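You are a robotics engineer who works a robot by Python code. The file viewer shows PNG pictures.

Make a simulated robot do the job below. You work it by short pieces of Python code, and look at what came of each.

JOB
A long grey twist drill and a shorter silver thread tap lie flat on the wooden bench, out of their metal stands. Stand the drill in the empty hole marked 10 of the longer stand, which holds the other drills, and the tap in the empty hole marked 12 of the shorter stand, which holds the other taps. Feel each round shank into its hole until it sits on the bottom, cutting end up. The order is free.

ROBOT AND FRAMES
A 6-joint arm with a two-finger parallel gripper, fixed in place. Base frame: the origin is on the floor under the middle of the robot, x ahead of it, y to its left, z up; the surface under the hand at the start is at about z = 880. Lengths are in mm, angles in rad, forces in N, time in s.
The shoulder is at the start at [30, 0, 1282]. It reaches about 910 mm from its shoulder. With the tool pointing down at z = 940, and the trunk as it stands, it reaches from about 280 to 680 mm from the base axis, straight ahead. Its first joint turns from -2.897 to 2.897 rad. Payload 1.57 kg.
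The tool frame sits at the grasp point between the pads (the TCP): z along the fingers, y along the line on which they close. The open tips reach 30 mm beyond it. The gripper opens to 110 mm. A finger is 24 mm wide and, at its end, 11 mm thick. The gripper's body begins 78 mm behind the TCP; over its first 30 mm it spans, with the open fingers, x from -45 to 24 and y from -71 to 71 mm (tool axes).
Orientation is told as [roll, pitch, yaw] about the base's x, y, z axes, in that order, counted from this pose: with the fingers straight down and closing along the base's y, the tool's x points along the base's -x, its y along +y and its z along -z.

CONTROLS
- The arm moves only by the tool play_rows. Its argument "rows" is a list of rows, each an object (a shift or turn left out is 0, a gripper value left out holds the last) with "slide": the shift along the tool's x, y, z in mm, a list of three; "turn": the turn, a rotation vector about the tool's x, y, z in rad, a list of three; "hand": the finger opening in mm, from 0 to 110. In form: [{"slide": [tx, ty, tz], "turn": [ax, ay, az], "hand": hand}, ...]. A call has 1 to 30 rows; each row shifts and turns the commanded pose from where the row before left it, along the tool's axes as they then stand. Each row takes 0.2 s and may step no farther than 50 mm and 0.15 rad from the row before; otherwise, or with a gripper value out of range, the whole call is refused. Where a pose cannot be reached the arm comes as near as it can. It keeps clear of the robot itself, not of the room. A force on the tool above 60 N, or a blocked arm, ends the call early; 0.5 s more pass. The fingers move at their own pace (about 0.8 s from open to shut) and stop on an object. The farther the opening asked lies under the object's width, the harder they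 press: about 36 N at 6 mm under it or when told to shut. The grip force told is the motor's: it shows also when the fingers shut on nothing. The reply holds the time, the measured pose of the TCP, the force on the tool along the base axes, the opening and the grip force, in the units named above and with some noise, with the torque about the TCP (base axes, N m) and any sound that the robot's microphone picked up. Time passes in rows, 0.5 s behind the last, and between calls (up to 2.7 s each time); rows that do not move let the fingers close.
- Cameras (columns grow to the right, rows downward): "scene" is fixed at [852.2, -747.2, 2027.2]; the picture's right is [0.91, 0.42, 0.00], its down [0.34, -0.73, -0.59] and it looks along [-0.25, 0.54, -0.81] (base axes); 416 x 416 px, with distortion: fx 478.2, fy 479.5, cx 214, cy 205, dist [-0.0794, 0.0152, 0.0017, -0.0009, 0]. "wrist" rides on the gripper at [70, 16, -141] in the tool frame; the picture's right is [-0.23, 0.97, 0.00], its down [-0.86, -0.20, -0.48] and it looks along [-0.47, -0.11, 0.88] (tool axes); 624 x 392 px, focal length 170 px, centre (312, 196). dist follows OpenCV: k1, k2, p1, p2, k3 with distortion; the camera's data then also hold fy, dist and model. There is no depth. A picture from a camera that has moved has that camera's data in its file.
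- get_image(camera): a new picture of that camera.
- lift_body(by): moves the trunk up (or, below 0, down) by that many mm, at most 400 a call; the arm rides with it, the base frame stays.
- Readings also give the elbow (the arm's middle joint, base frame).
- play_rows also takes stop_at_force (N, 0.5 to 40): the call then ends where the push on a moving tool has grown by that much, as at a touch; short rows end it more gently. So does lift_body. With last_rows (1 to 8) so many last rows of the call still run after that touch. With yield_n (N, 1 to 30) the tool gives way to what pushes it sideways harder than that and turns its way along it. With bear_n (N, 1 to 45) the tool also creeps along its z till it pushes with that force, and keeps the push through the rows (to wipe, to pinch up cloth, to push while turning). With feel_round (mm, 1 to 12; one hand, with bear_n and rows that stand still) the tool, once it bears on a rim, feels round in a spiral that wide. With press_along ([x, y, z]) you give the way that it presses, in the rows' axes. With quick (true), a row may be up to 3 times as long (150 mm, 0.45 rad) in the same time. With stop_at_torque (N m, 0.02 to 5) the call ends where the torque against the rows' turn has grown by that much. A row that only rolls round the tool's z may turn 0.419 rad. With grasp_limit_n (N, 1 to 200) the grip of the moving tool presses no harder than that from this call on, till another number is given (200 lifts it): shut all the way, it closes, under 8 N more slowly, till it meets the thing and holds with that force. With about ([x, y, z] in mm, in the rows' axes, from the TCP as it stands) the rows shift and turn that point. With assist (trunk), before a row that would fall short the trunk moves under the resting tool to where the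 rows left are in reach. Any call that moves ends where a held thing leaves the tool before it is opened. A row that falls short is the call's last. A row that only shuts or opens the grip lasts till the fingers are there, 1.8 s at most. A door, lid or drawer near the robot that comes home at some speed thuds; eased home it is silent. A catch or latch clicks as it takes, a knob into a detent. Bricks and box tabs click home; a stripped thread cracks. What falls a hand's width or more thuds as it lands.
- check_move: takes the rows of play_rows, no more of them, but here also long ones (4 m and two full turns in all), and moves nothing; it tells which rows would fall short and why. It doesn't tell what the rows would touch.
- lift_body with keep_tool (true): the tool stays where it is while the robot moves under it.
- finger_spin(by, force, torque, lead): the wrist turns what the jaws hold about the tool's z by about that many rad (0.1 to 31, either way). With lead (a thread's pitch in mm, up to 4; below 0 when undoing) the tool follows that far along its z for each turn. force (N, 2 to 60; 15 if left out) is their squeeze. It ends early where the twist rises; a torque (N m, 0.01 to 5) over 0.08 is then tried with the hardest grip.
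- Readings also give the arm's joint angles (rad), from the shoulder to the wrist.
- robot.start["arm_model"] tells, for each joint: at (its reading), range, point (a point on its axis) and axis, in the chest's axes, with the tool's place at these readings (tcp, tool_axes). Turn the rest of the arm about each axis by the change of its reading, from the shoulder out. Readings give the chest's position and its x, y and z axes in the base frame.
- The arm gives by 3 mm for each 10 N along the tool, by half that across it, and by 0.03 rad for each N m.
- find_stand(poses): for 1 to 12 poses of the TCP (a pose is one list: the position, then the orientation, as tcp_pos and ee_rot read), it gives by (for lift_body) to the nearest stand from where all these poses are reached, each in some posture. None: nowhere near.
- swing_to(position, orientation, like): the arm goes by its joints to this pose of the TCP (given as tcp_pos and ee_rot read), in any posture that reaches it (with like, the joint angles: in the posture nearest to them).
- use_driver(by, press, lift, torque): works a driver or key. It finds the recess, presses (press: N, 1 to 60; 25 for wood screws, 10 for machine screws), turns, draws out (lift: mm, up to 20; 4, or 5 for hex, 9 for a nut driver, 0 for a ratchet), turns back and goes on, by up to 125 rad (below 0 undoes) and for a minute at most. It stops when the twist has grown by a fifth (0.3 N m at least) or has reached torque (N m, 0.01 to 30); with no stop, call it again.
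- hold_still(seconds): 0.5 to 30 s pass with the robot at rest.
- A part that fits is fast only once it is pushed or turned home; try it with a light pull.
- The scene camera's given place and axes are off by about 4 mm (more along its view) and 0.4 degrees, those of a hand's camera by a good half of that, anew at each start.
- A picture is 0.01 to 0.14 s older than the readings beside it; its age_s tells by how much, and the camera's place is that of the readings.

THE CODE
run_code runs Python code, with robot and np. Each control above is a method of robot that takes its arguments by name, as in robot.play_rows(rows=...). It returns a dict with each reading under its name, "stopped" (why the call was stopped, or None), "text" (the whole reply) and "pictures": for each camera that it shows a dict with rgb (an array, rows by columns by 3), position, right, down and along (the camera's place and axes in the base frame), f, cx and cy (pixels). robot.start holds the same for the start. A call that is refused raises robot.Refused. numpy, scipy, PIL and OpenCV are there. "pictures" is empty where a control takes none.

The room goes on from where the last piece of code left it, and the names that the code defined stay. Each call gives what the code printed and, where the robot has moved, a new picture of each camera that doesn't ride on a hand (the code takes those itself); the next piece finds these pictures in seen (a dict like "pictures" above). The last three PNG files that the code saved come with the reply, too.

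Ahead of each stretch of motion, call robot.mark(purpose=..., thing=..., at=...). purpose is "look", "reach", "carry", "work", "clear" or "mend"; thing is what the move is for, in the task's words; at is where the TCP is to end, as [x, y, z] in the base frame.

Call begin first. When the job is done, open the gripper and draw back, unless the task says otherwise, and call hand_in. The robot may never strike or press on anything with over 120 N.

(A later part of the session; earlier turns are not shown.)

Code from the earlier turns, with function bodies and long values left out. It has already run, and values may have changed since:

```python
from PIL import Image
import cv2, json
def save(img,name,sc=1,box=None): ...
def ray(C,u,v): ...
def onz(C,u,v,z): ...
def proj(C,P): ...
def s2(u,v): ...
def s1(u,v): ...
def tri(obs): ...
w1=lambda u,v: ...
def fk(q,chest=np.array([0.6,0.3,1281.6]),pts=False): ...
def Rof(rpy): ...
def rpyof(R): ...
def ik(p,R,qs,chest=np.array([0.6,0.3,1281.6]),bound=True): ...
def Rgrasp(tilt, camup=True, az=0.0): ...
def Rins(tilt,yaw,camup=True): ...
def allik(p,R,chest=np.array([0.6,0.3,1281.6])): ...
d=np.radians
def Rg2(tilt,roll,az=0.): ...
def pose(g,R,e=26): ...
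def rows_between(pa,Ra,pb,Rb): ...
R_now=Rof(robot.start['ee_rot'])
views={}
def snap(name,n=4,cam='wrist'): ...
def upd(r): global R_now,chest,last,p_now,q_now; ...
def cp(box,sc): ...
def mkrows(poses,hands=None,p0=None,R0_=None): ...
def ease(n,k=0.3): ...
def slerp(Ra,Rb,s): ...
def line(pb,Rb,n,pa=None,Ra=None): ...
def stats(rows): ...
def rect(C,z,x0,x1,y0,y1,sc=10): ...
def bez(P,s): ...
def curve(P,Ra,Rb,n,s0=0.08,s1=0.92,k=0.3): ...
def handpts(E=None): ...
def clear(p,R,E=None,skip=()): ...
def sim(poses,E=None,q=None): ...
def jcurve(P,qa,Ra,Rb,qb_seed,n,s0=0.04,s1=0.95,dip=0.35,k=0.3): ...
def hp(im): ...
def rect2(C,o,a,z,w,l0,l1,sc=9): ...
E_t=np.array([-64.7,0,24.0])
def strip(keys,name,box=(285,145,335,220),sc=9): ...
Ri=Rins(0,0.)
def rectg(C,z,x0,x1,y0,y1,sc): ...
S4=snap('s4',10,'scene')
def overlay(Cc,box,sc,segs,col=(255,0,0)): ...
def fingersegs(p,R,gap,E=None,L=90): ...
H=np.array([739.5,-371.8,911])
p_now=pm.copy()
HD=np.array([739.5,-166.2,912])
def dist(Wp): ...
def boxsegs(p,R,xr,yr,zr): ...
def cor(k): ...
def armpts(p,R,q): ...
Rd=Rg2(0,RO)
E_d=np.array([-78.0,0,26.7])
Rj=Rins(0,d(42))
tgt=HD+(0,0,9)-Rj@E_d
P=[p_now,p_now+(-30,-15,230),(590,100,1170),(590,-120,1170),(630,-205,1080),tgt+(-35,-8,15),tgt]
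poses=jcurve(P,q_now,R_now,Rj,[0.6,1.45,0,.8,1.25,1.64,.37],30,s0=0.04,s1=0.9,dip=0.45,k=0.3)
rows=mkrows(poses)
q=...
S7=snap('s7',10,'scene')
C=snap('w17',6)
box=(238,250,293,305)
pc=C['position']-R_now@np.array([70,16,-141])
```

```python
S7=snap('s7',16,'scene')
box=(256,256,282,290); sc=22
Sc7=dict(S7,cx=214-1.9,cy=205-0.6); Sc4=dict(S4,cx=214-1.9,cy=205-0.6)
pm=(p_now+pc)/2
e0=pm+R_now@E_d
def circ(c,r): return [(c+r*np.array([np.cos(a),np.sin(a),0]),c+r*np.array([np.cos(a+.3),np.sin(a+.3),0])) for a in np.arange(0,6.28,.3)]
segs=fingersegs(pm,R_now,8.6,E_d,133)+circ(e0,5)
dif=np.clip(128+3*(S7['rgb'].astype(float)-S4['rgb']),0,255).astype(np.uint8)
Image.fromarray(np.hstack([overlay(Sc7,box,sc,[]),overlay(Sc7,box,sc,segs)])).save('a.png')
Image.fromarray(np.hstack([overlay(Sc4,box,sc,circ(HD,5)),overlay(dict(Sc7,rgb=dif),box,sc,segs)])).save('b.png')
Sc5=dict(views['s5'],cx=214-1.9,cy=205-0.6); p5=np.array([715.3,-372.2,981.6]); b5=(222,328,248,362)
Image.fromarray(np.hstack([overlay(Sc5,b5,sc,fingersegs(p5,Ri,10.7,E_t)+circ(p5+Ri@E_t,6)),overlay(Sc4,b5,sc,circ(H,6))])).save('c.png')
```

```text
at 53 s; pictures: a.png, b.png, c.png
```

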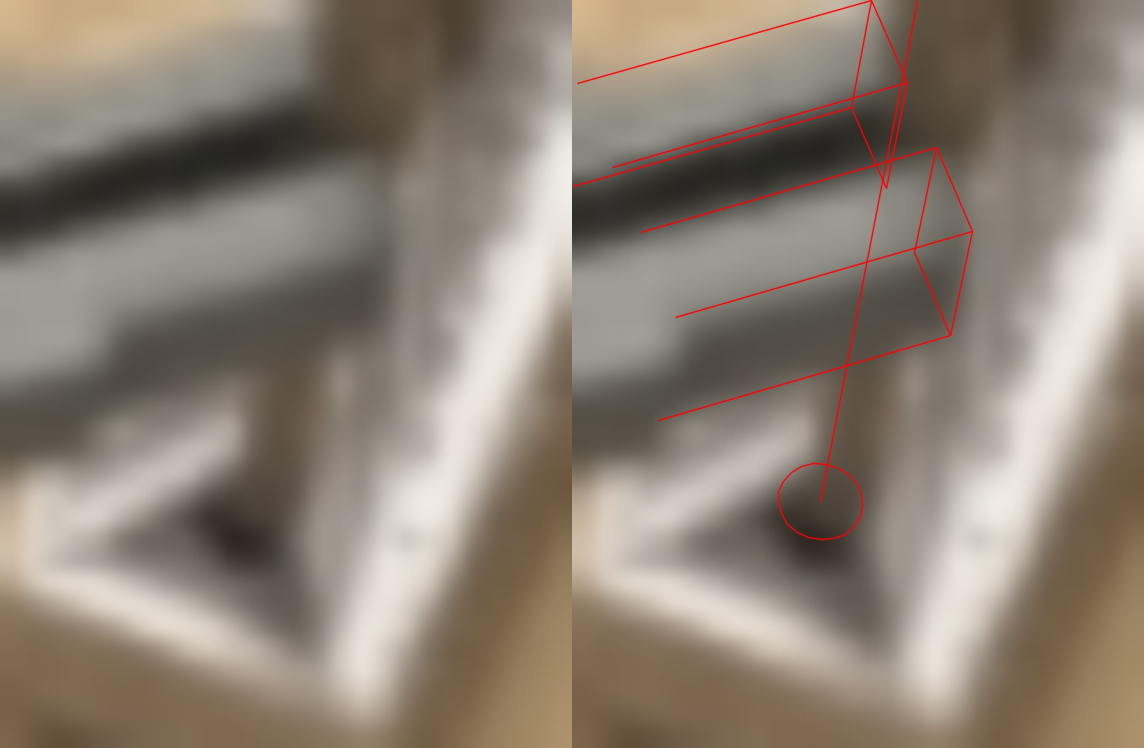

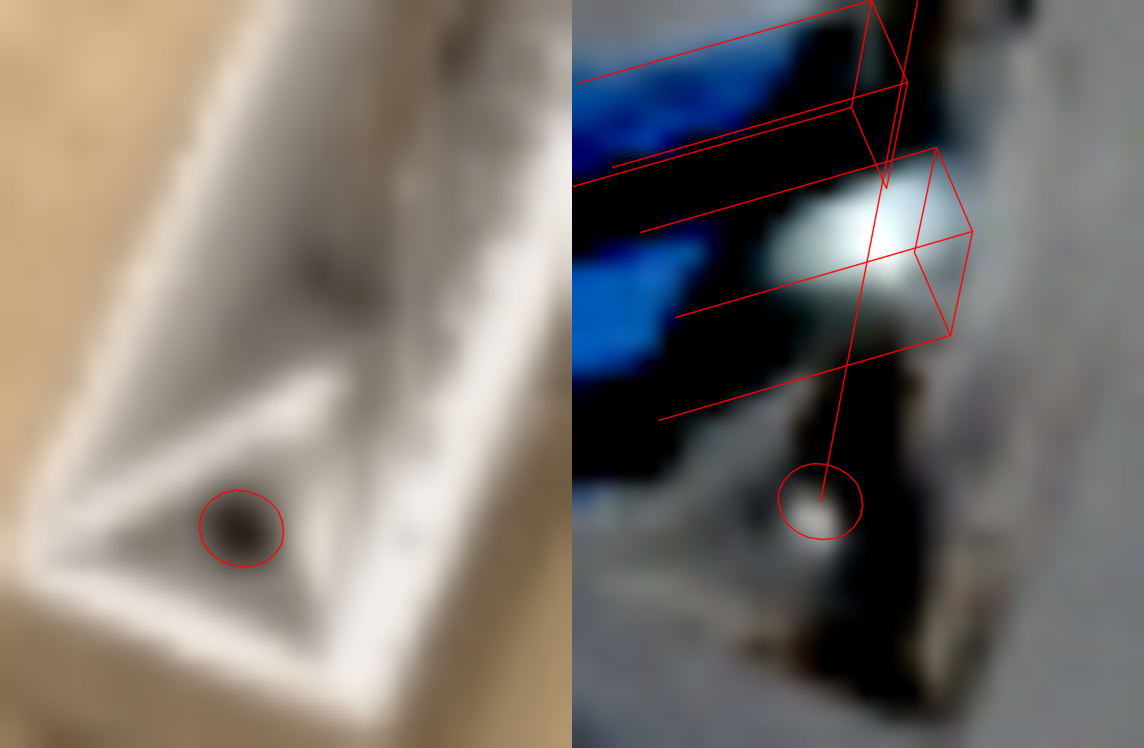

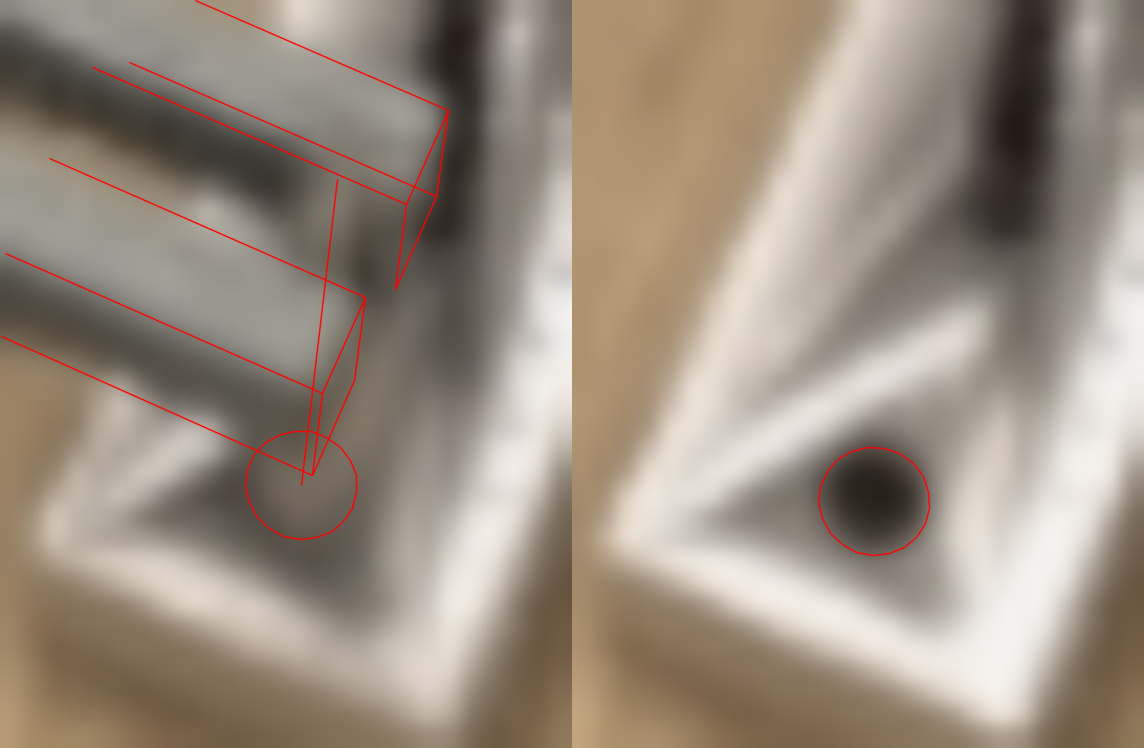

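```python
box=(260,243,284,285); sc=20
top=e0+R_now@np.array([133,0,0])
def st(Cc):
    g=np.clip((Cc['rgb'].astype(float)-30)*1.7,0,255).astype(np.uint8); return dict(Cc,rgb=g)
Image.fromarray(np.hstack([overlay(st(Sc7),box,sc,[]),overlay(st(Sc7),box,sc,segs+circ(top,5)),overlay(st(Sc4),box,sc,circ(top,5)+circ(HD,5))])).save('a.png')
for v in range(272,281): print(v,S7['rgb'][v,264:274].mean(1).round(), S4['rgb'][v,264:274].mean(1).round())
print([proj(Sc7,e0+(0,0,h)) for h in (0,10,20,30)],proj(Sc7,HD))
C=views['w17']; box=(285,118,335,232)
def cyl(p,R,E,L,r,cam):
    a=p+R@E; b=p+R@(E+(L,0,0)); n=np.cross(b-a,a-cam); n*=r/np.linalg.norm(n); return [(a+n,b+n),(a-n,b-n)]
Image.fromarray(np.hstack([overlay(C,box,9,cyl(pc,R_now,E_d,131,5,C['position'])),overlay(views['w15'],box,9,cyl(views['w15']['position']-Rd@np.array([70,16,-141]),Rd,E_d,131,5,views['w15']['position']))])).save('b.png')
```

```text
272 [ 79.  81.  84.  83.  79.  79.  93. 122. 117. 124.] [139. 126. 115. 116. 123. 139. 150. 141. 121. 125.]
273 [ 92. 102. 111. 101.  85.  81. 101. 136. 120. 123.] [132. 124. 125. 136. 162. 196. 201. 167. 125. 129.]
274 [119. 130. 134. 103.  84.  84. 104. 127. 118. 126.] [133. 140. 157. 184. 213. 222. 198. 152. 125. 137.]
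275 [147. 164. 161. 105.  82.  88. 109. 125. 124. 138.] [159. 177. 199. 203. 208. 203. 181. 147. 136. 153.]
276 [184. 181. 152.  97.  80.  87. 112. 132. 133. 156.] [198. 201. 191. 171. 168. 169. 165. 157. 151. 173.]
277 [181. 142. 107.  80.  77.  86. 120. 141. 142. 177.] [201. 171. 146. 137. 143. 160. 172. 174. 164. 192.]
278 [125.  88.  72.  71.  72.  88. 132. 148. 149. 192.] [155. 115.  86.  95. 126. 162. 191. 187. 175. 205.]
279 [ 82.  55.  53.  63.  69.  99. 143. 151. 160. 202.] [114.  75.  44.  56. 105. 168. 206. 193. 187. 215.]
280 [ 91.  65.  41.  45.  64. 107. 148. 152. 174. 209.] [115.  81.  42.  41.  93. 173. 213. 197. 202. 222.]
[array([266.77, 278.28]), array([267.14, 276.47]), array([267.5 , 274.63]), array([267.88, 272.77])] [266.46 279.51]
at 53 s; pictures: a.png, b.png
```

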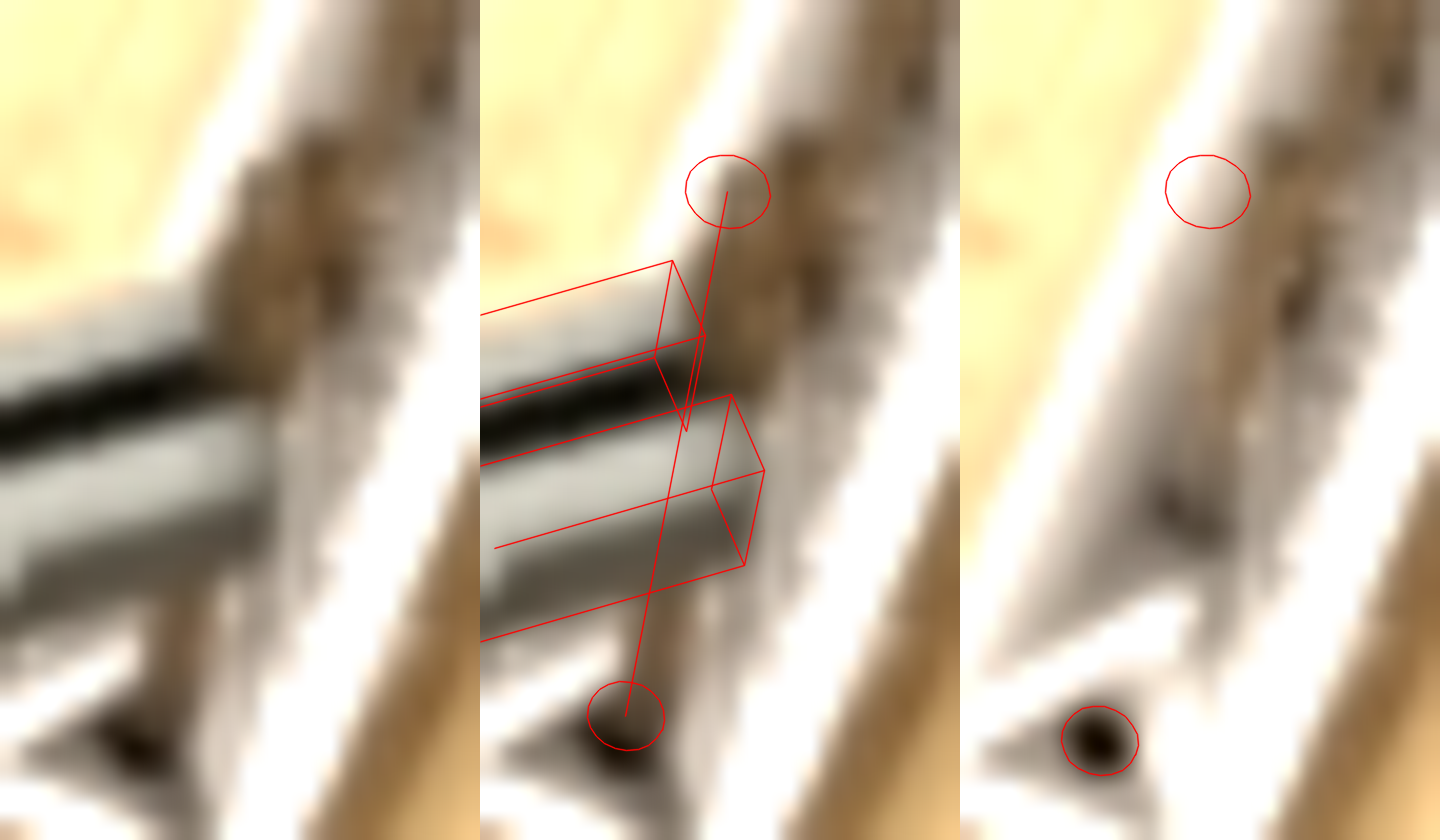

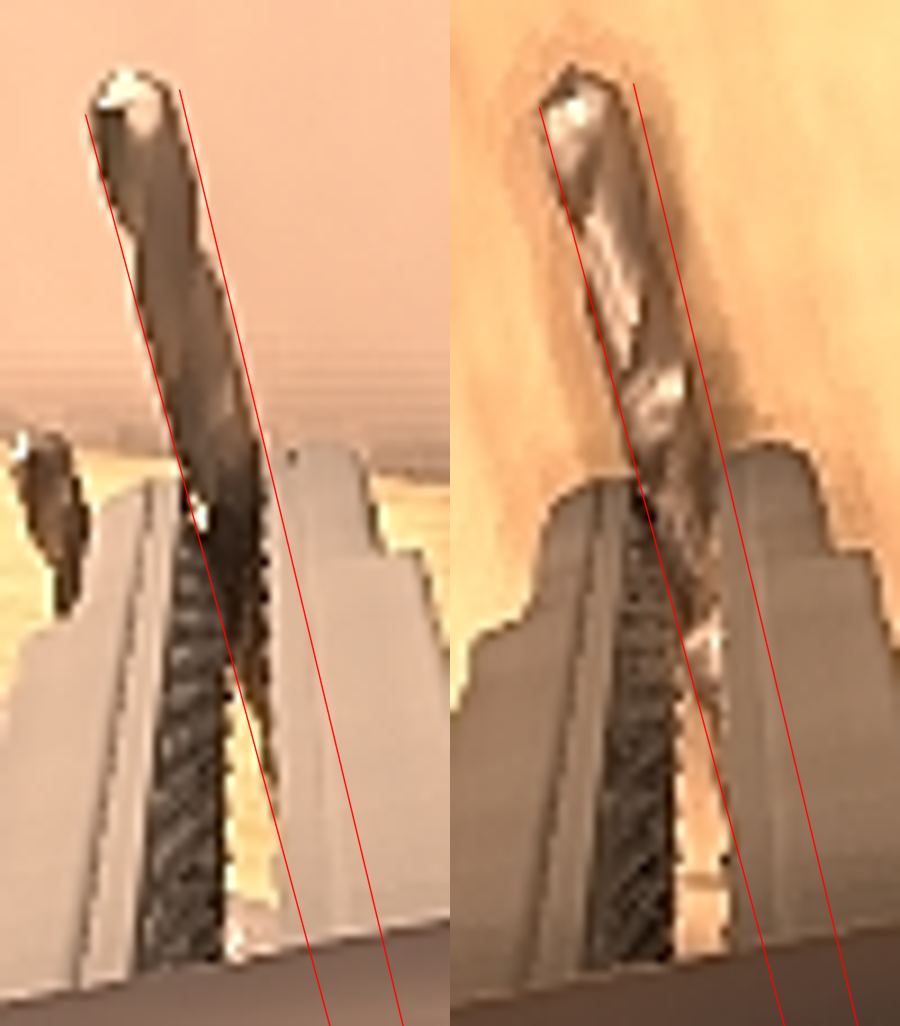

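```python
robot.mark(purpose='work',thing='twist drill into hole 10',at=[717.3,-184.6,964.0])
p0=p_now.copy(); sh=np.array([-2.3,-1.05,0])
Rv=slerp(R_now,Rins(0,d(42.25)),1)
dz=[0.4,1.2]+list(1.2+1.2*np.arange(1,8))+list(9.6+2.6*np.arange(1,8))+list(27.8+1.2*np.arange(1,7))
poses=[(p0+sh*min(1,(i+1)/2)+(0,0,-z),slerp(R_now,Rv,min(1,(i+1)/2))) for i,z in enumerate(dz)]
rows=mkrows(poses); stats(rows); print(robot.check_move(rows=rows)['text'])
upd(robot.play_rows(rows=rows,stop_at_force=3)); print(R_now*1000)
S8=snap('s8',12,'scene'); C=snap('w18',4)
box=(256,256,282,290)
Image.fromarray(np.hstack([overlay(st(dict(S8,cx=212.1,cy=204.4)),box,20,[]),overlay(st(dict(S8,cx=212.1,cy=204.4)),box,20,circ(HD,5))])).save('a.png'); strip(['w17','w18'],'b.png',box=(285,118,335,232),sc=9)
print(C['position']-R_now@np.array([70,16,-141]))
```

```text
22 rows; max step 2.6 max turn 0.001
every row is in reach
clock: 55.1
tcp_pos: [716.2, -183.8, 991.6]
ee_rot: [-0.515, 1.565, -2.922]
force: [0.0, 1.0, 0.0]
torque: [0.0, 0.01, 0.02]
finger_gap: 8.6
grasp_force: 36.0
joint angles: [0.6, 1.461, 0.0, 0.785, 1.216, 1.658, 0.384]
elbow: [314.4, -195.6, 1161.4]
joints allow a turn about the tool's z of: [2.618, -3.316]
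trunk travel left (down, up): [-155.0, 435.0]
chest position: [0.6, 0.2, 1162.4]
chest axes: [[1.0, 0.0, 0.0], [0.0, 1.0, 0.0], [0.0, 0.0, 1.0]]
stopped in row 7: the force on the tool changed by as much as was asked; the commanded pose now lies on the row's line, as far along as the tool got
[[   5.66  670.28  742.09]
 [   1.26 -742.11  670.28]
 [ 999.98   -2.85   -5.04]]
[ 717.21 -183.9   991.44]
at 55 s; pictures: scene, a.png, b.png
```

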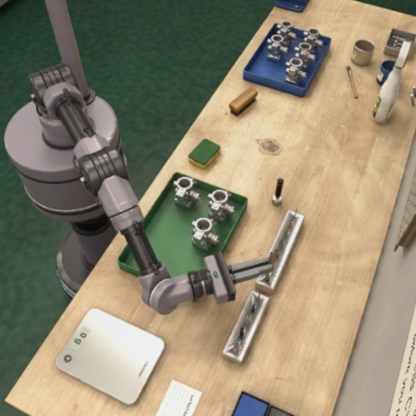

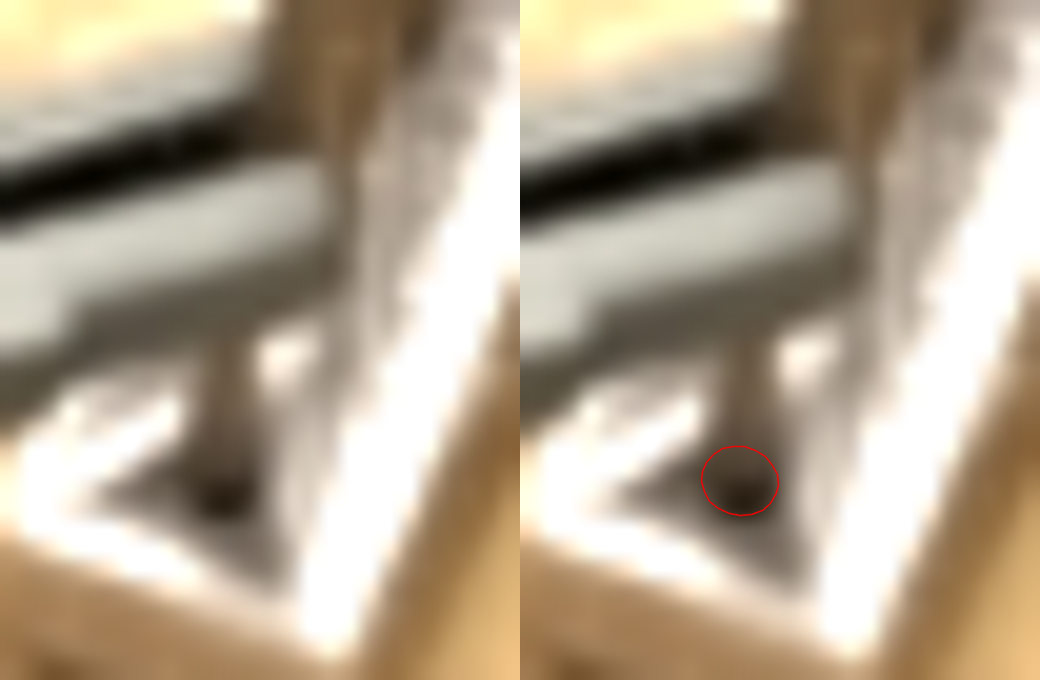

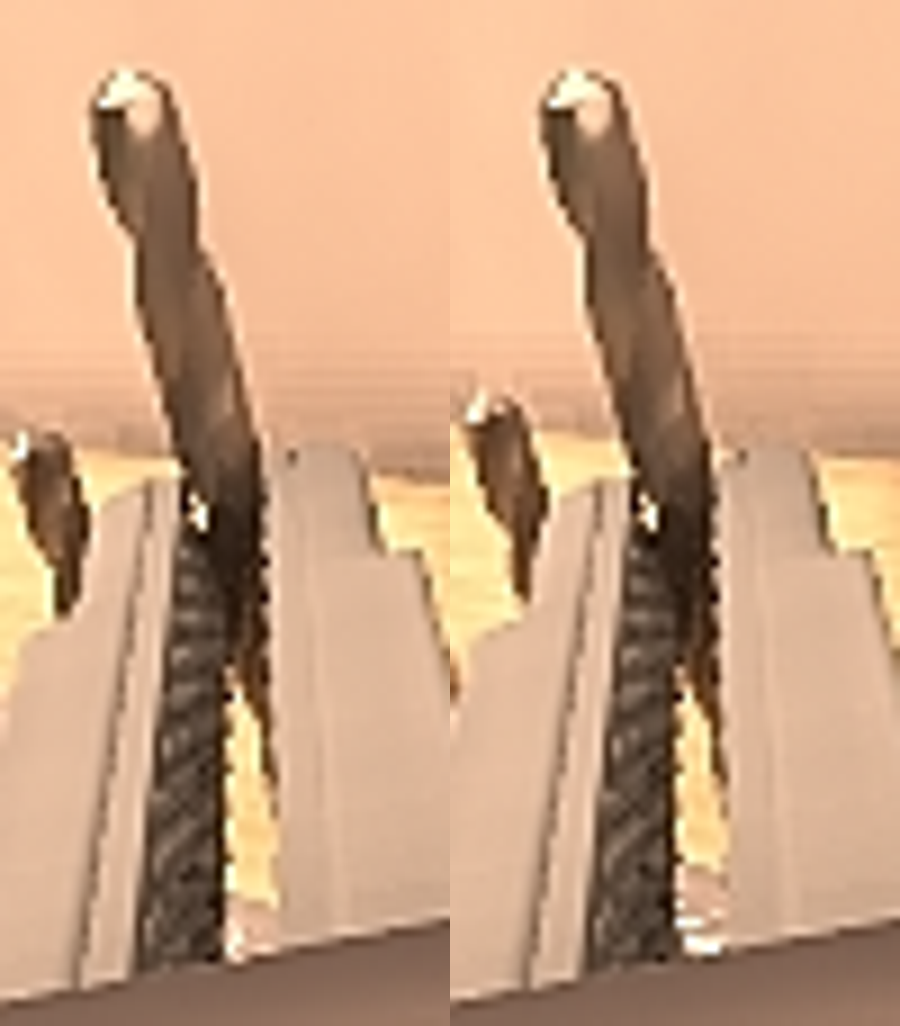

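```python
upd(robot.play_rows(rows=[{}]*5,bear_n=8,feel_round=3,press_along=[-1,0,0])); print(R_now*1000)
S9=snap('s9',8,'scene'); C=snap('w19',4)
box=(238,250,293,305)
Image.fromarray(np.hstack([overlay(S9,box,11,[]),overlay(S8,box,11,[])])).save('a.png'); strip(['w18','w19'],'b.png',box=(285,118,335,232),sc=9); save(C['rgb'],'w.png',2)
print(C['position']-R_now@np.array([70,16,-141]))
```

```text
clock: 61.7
tcp_pos: [718.5, -186.7, 963.9]
ee_rot: [3.106, 1.558, 0.7]
force: [0.0, 0.6, 1.7]
mean force: [0.04, -0.03, 3.8]
torque: [0.0, 0.04, 0.05]
finger_gap: 8.6
grasp_force: 35.9
joint angles: [0.604, 1.581, 0.0, 0.635, 1.216, 1.672, 0.405]
elbow: [309.8, -195.6, 1122.3]
joints allow a turn about the tool's z of: [2.618, -3.316]
the tool went since the first touch: [0.7, -2.5, -28.3]
trunk travel left (down, up): [-155.0, 435.0]
chest position: [0.3, 0.3, 1162.3]
chest axes: [[1.0, 0.0, 0.0003], [0.0, 1.0, 0.0], [-0.0003, 0.0, 1.0]]
stopped in row 5: it sank and bears again, or is held from two sides; the commanded pose is now the measured one
[[  -9.79  671.02  741.37]
 [  -8.24 -741.44  670.97]
 [ 999.92    0.46   12.79]]
[ 719.08 -186.25  964.1 ]
at 62 s; pictures: scene, a.png, b.png, w.png
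```

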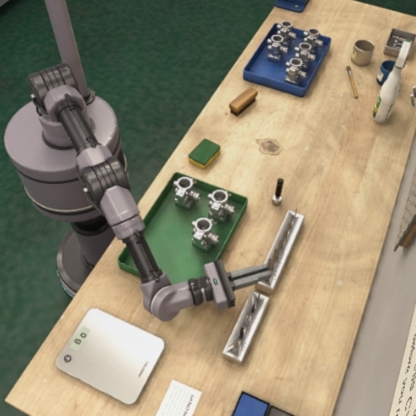

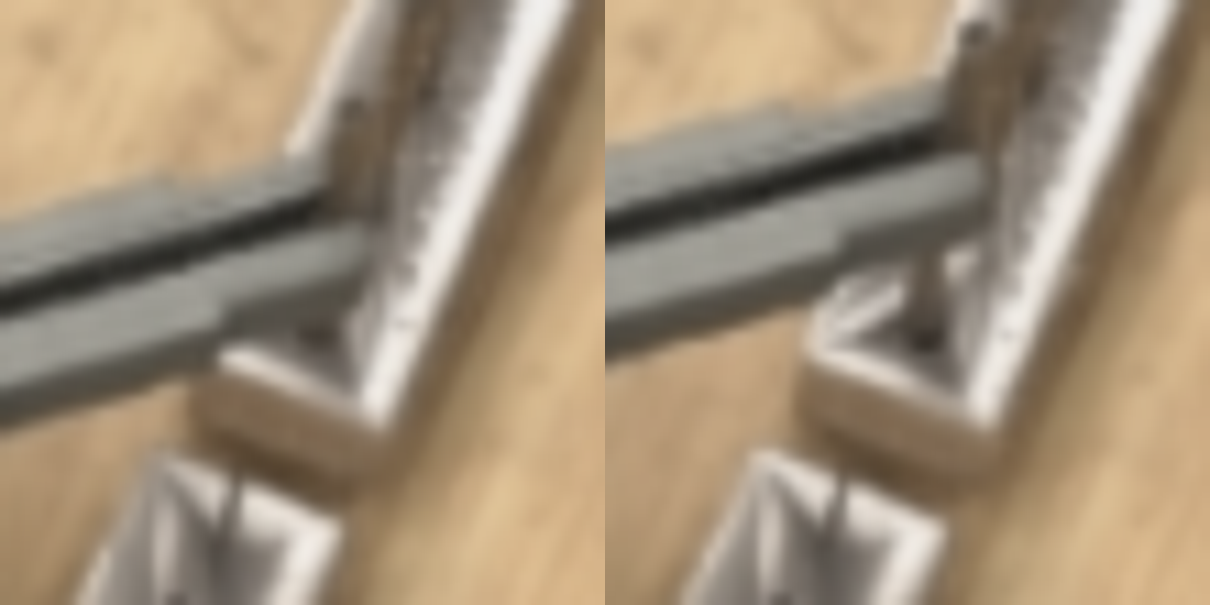

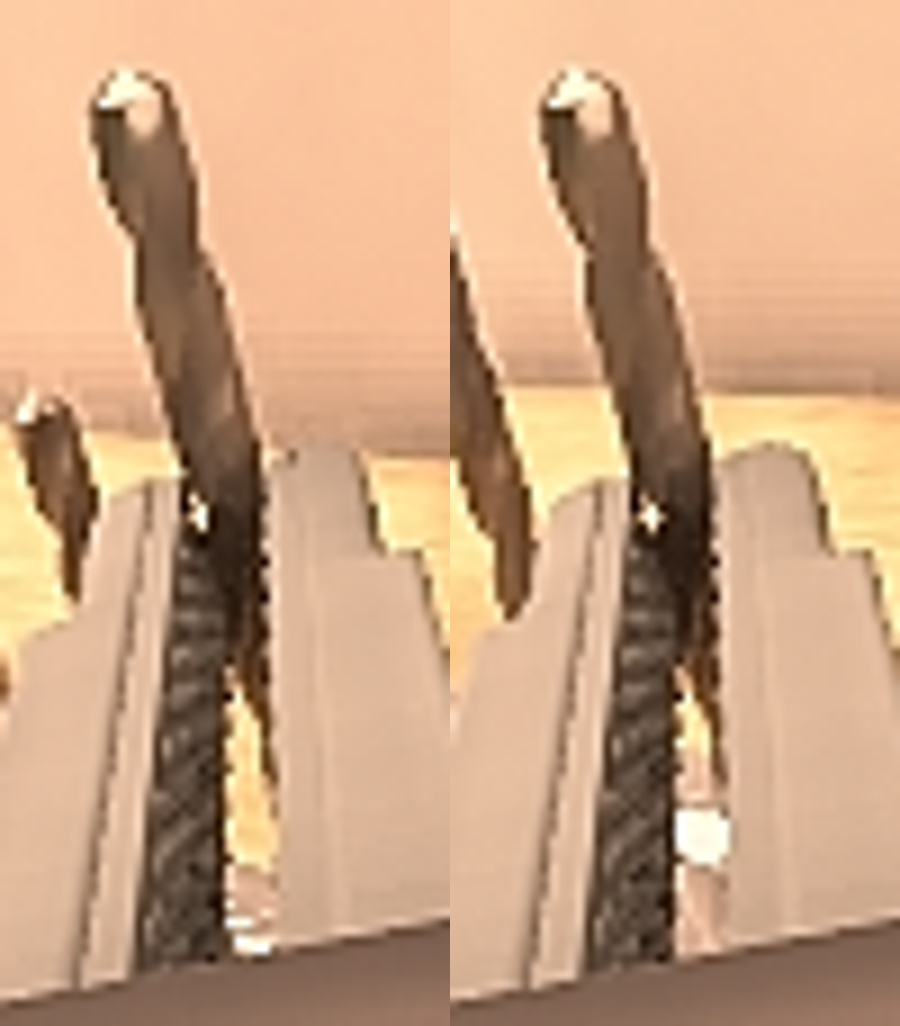

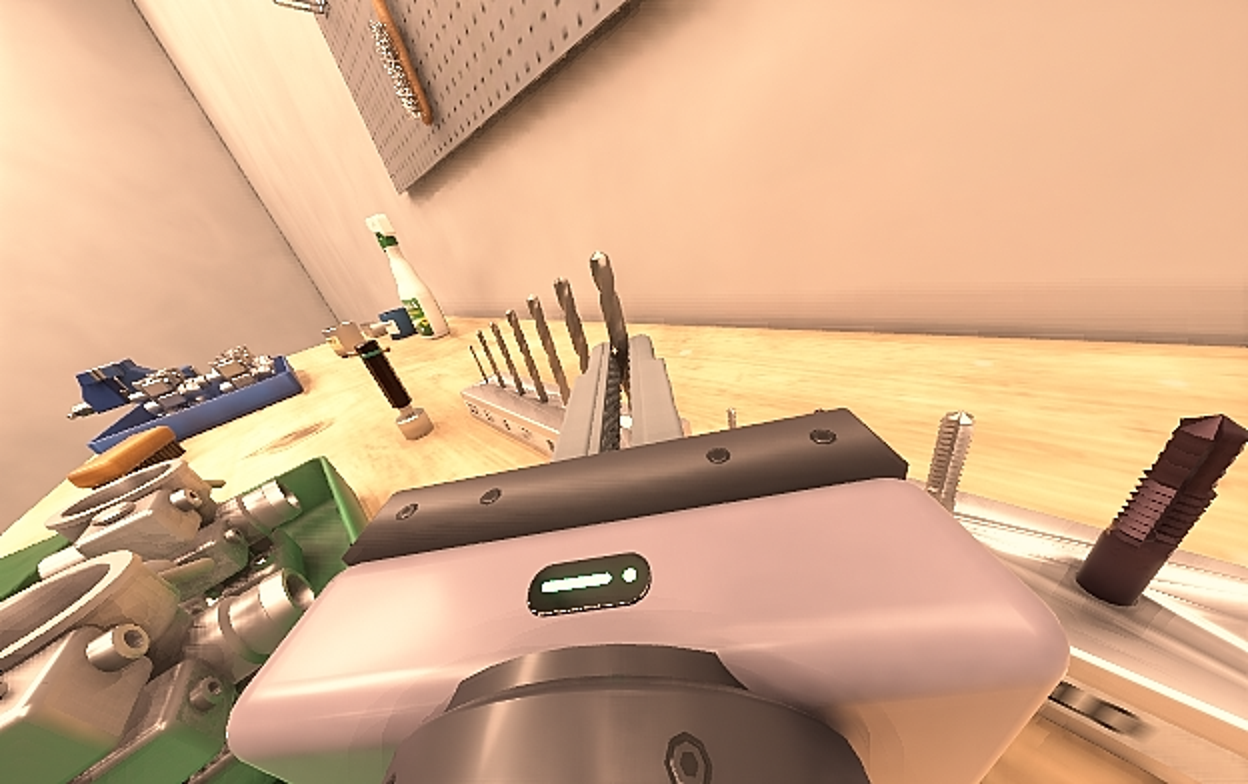

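```python
end=np.array([635,-250,1045.]); Re=Rins(d(8),d(25))
robot.mark(purpose='clear',thing='twist drill',at=list(map(float,end)))
upd(robot.play_rows(rows=[{'hand':20}]))
C=snap('w20',4); strip(['w19','w20'],'b.png',box=(285,118,335,232),sc=9)
poses=curve([p_now,p_now-22*R_now[:,2]+(0,0,25),end+(25,20,-5),end],R_now,Re,9,0.25,1.0)
rows=mkrows(poses,[20,20,24,32,44,56,68,76,80]); stats(rows); q=q_now.copy()
for p,R in poses:
    q,e=ik(p,R,q,chest); a_=dist(armpts(p,R,q)); print(p.round(),q,round(e,1),min(a_),np.argmin(a_))
print(robot.check_move(rows=rows)['text'])
```

```text
clock: 62.7
tcp_pos: [720.1, -186.5, 963.5]
ee_rot: [3.117, 1.558, 0.712]
force: [0.0, -0.5, 0.1]
mean force: [-0.77, -0.18, 1.15]
torque: [0.02, 0.01, 0.0]
finger_gap: 20.6
grasp_force: 0.0
joint angles: [0.602, 1.585, 0.0, 0.63, 1.216, 1.67, 0.407]
elbow: [311.0, -194.5, 1120.5]
joints allow a turn about the tool's z of: [2.618, -3.316]
trunk travel left (down, up): [-155.0, 435.0]
chest position: [0.7, 0.2, 1162.4]
chest axes: [[1.0, 0.0, -0.0001], [0.0, 1.0, 0.0], [0.0001, 0.0, 1.0]]
9 rows; max step 19.1 max turn 0.075
[ 717. -189.  968.] [0.61 1.56 0.   0.66 1.21 1.68 0.4 ] 0.0 11 0
[ 710. -195.  978.] [0.62 1.51 0.   0.73 1.2  1.7  0.36] 0.0 15 0
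[ 699. -203.  992.] [0.64 1.44 0.   0.84 1.19 1.71 0.32] 0.0 25 0
[ 687. -212. 1005.] [0.66 1.34 0.   1.02 1.22 1.67 0.27] 0.0 41 0
[ 676. -220. 1017.] [0.68 1.23 0.   1.18 1.27 1.61 0.24] 0.0 55 0
[ 663. -229. 1028.] [0.7  1.14 0.   1.32 1.32 1.55 0.21] 0.0 66 1
[ 650. -239. 1038.] [0.71 1.06 0.   1.44 1.37 1.49 0.2 ] 0.0 76 1
[ 639. -247. 1044.] [0.73 1.02 0.   1.5  1.39 1.46 0.19] 0.0 83 1
[ 635. -250. 1045.] [0.74 1.   0.   1.52 1.4  1.46 0.18] 0.0 86 1
every row is in reach
at 63 s; pictures: scene, b.png
```

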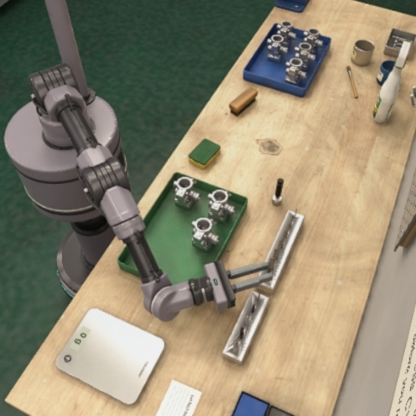

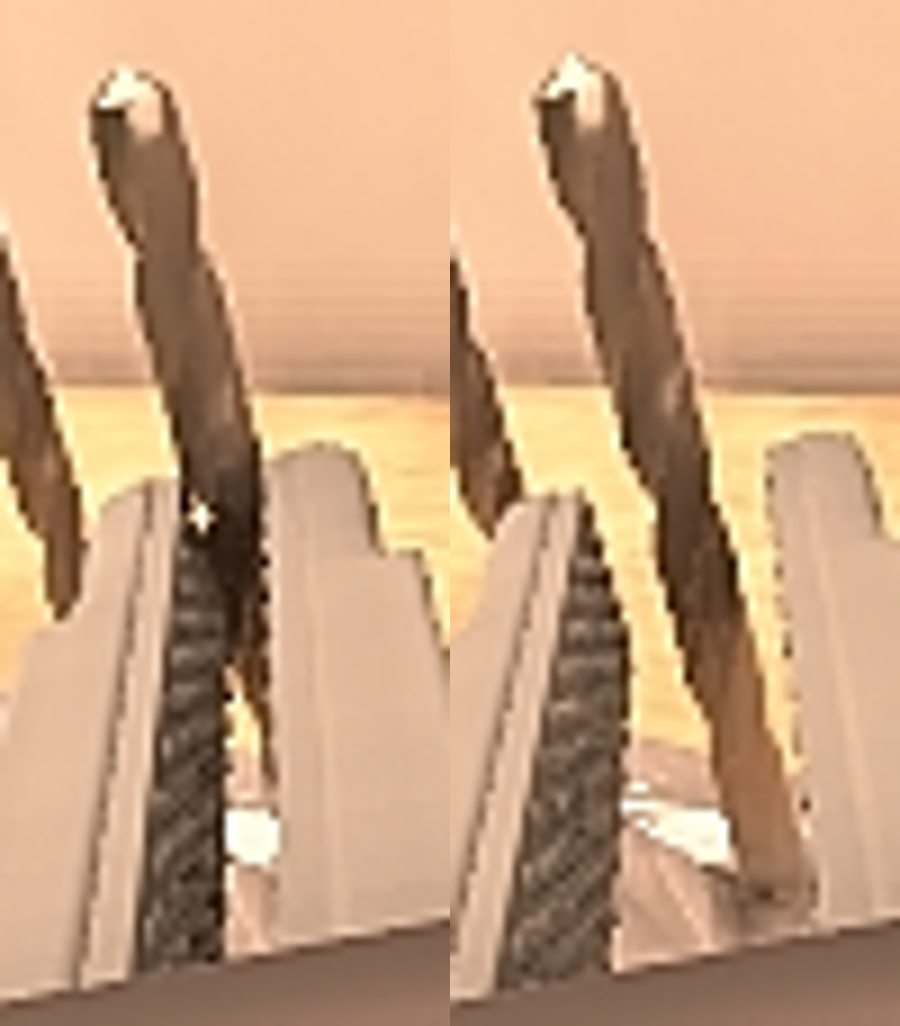

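```python
upd(robot.play_rows(rows=rows))
C=snap('w21',6); S10=snap('s10',8,'scene')
save(C['rgb'],'w.png',2)
Image.fromarray(np.hstack([views['s0']['rgb'],S10['rgb']])).resize((1456,728),Image.BICUBIC).save('a.png')
# front view of the plane of the holes
def front(C,x,y0,y1,z0,z1,sc):
    Y,Z=np.meshgrid(np.arange(y1,y0,-1/sc),np.arange(z1,z0,-1/sc)); Q=np.stack([np.full_like(Y,x),Y,Z],-1)-C['position']
    zz=Q@C['along']; im=cv2.remap(C['rgb'],(C['cx']+C['f']*(Q@C['right'])/zz).astype(np.float32),(C['cy']+C['f']*(Q@C['down'])/zz).astype(np.float32),cv2.INTER_CUBIC)
    for z in range(z0,z1,10): cv2.putText(im,'-'+str(z),(0,int((z1-z)*sc)+3),0,.33,(0,0,255))
    return im
Image.fromarray(front(C,739,-410,80,850,1040,3)).save('b.png')
```

```text
clock: 65.0
tcp_pos: [632.4, -250.6, 1045.5]
ee_rot: [-0.004, 1.431, -2.711]
force: [0.4, -0.8, -0.6]
torque: [-0.02, 0.01, 0.0]
finger_gap: 79.4
grasp_force: 0.1
joint angles: [0.74, 1.002, 0.0, 1.518, 1.395, 1.459, 0.187]
elbow: [258.1, -208.4, 1315.3]
joints allow a turn about the tool's z of: [2.793, -3.142]
trunk travel left (down, up): [-155.0, 435.0]
chest position: [0.5, 0.4, 1162.4]
chest axes: [[1.0, 0.0, 0.0001], [0.0, 1.0, -0.0002], [-0.0001, 0.0002, 1.0]]
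at 65 s; pictures: scene, w.png, a.png, b.png
```

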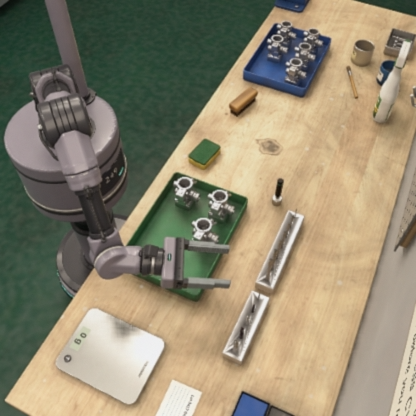

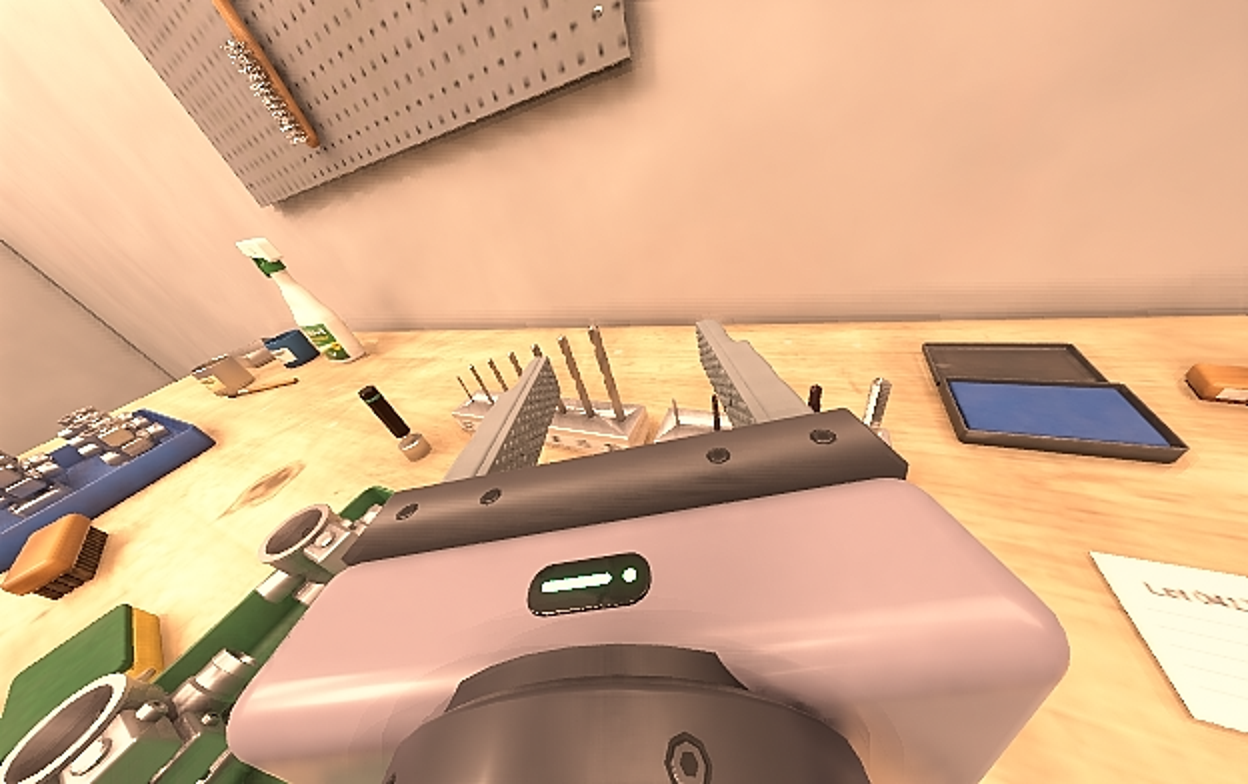

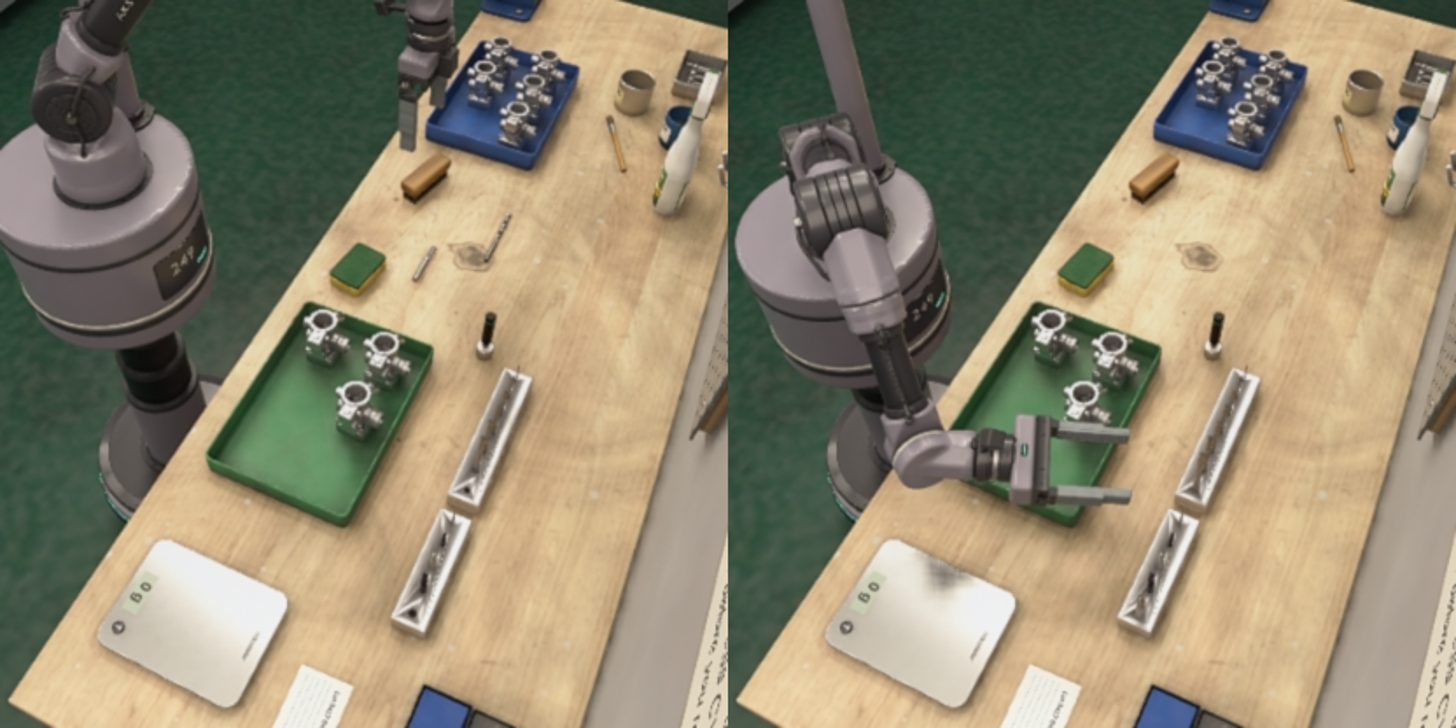

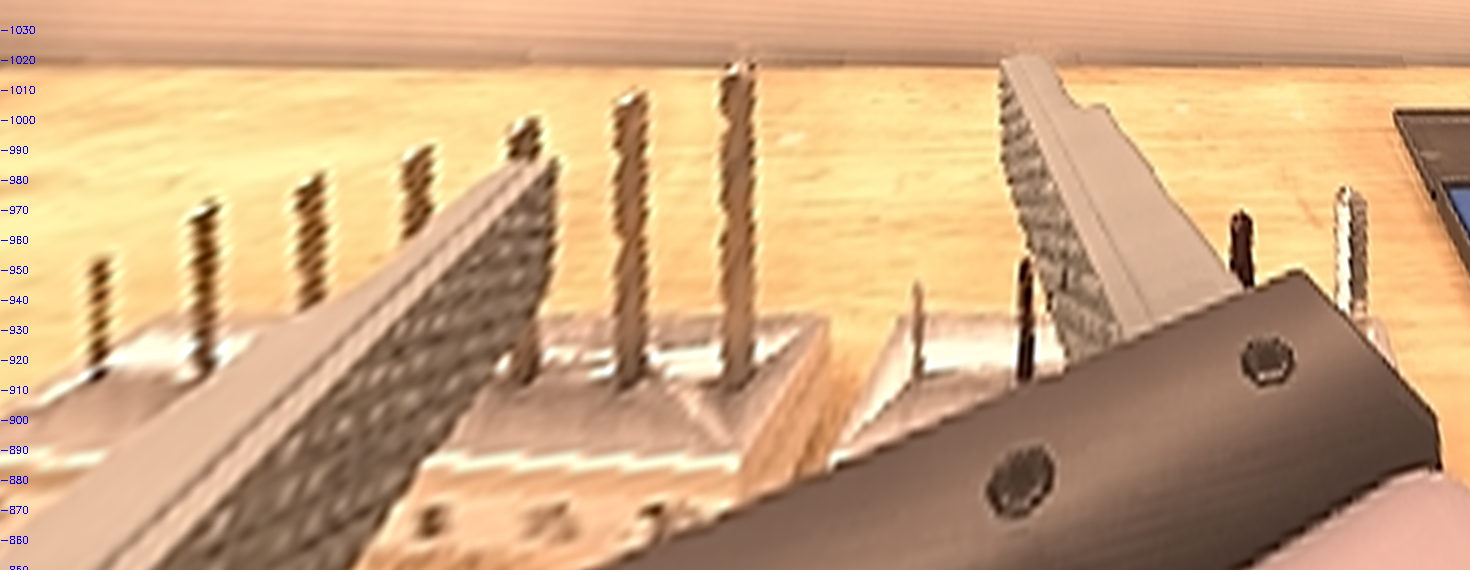

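Request:
hand_in()

```text
Handed in.
```

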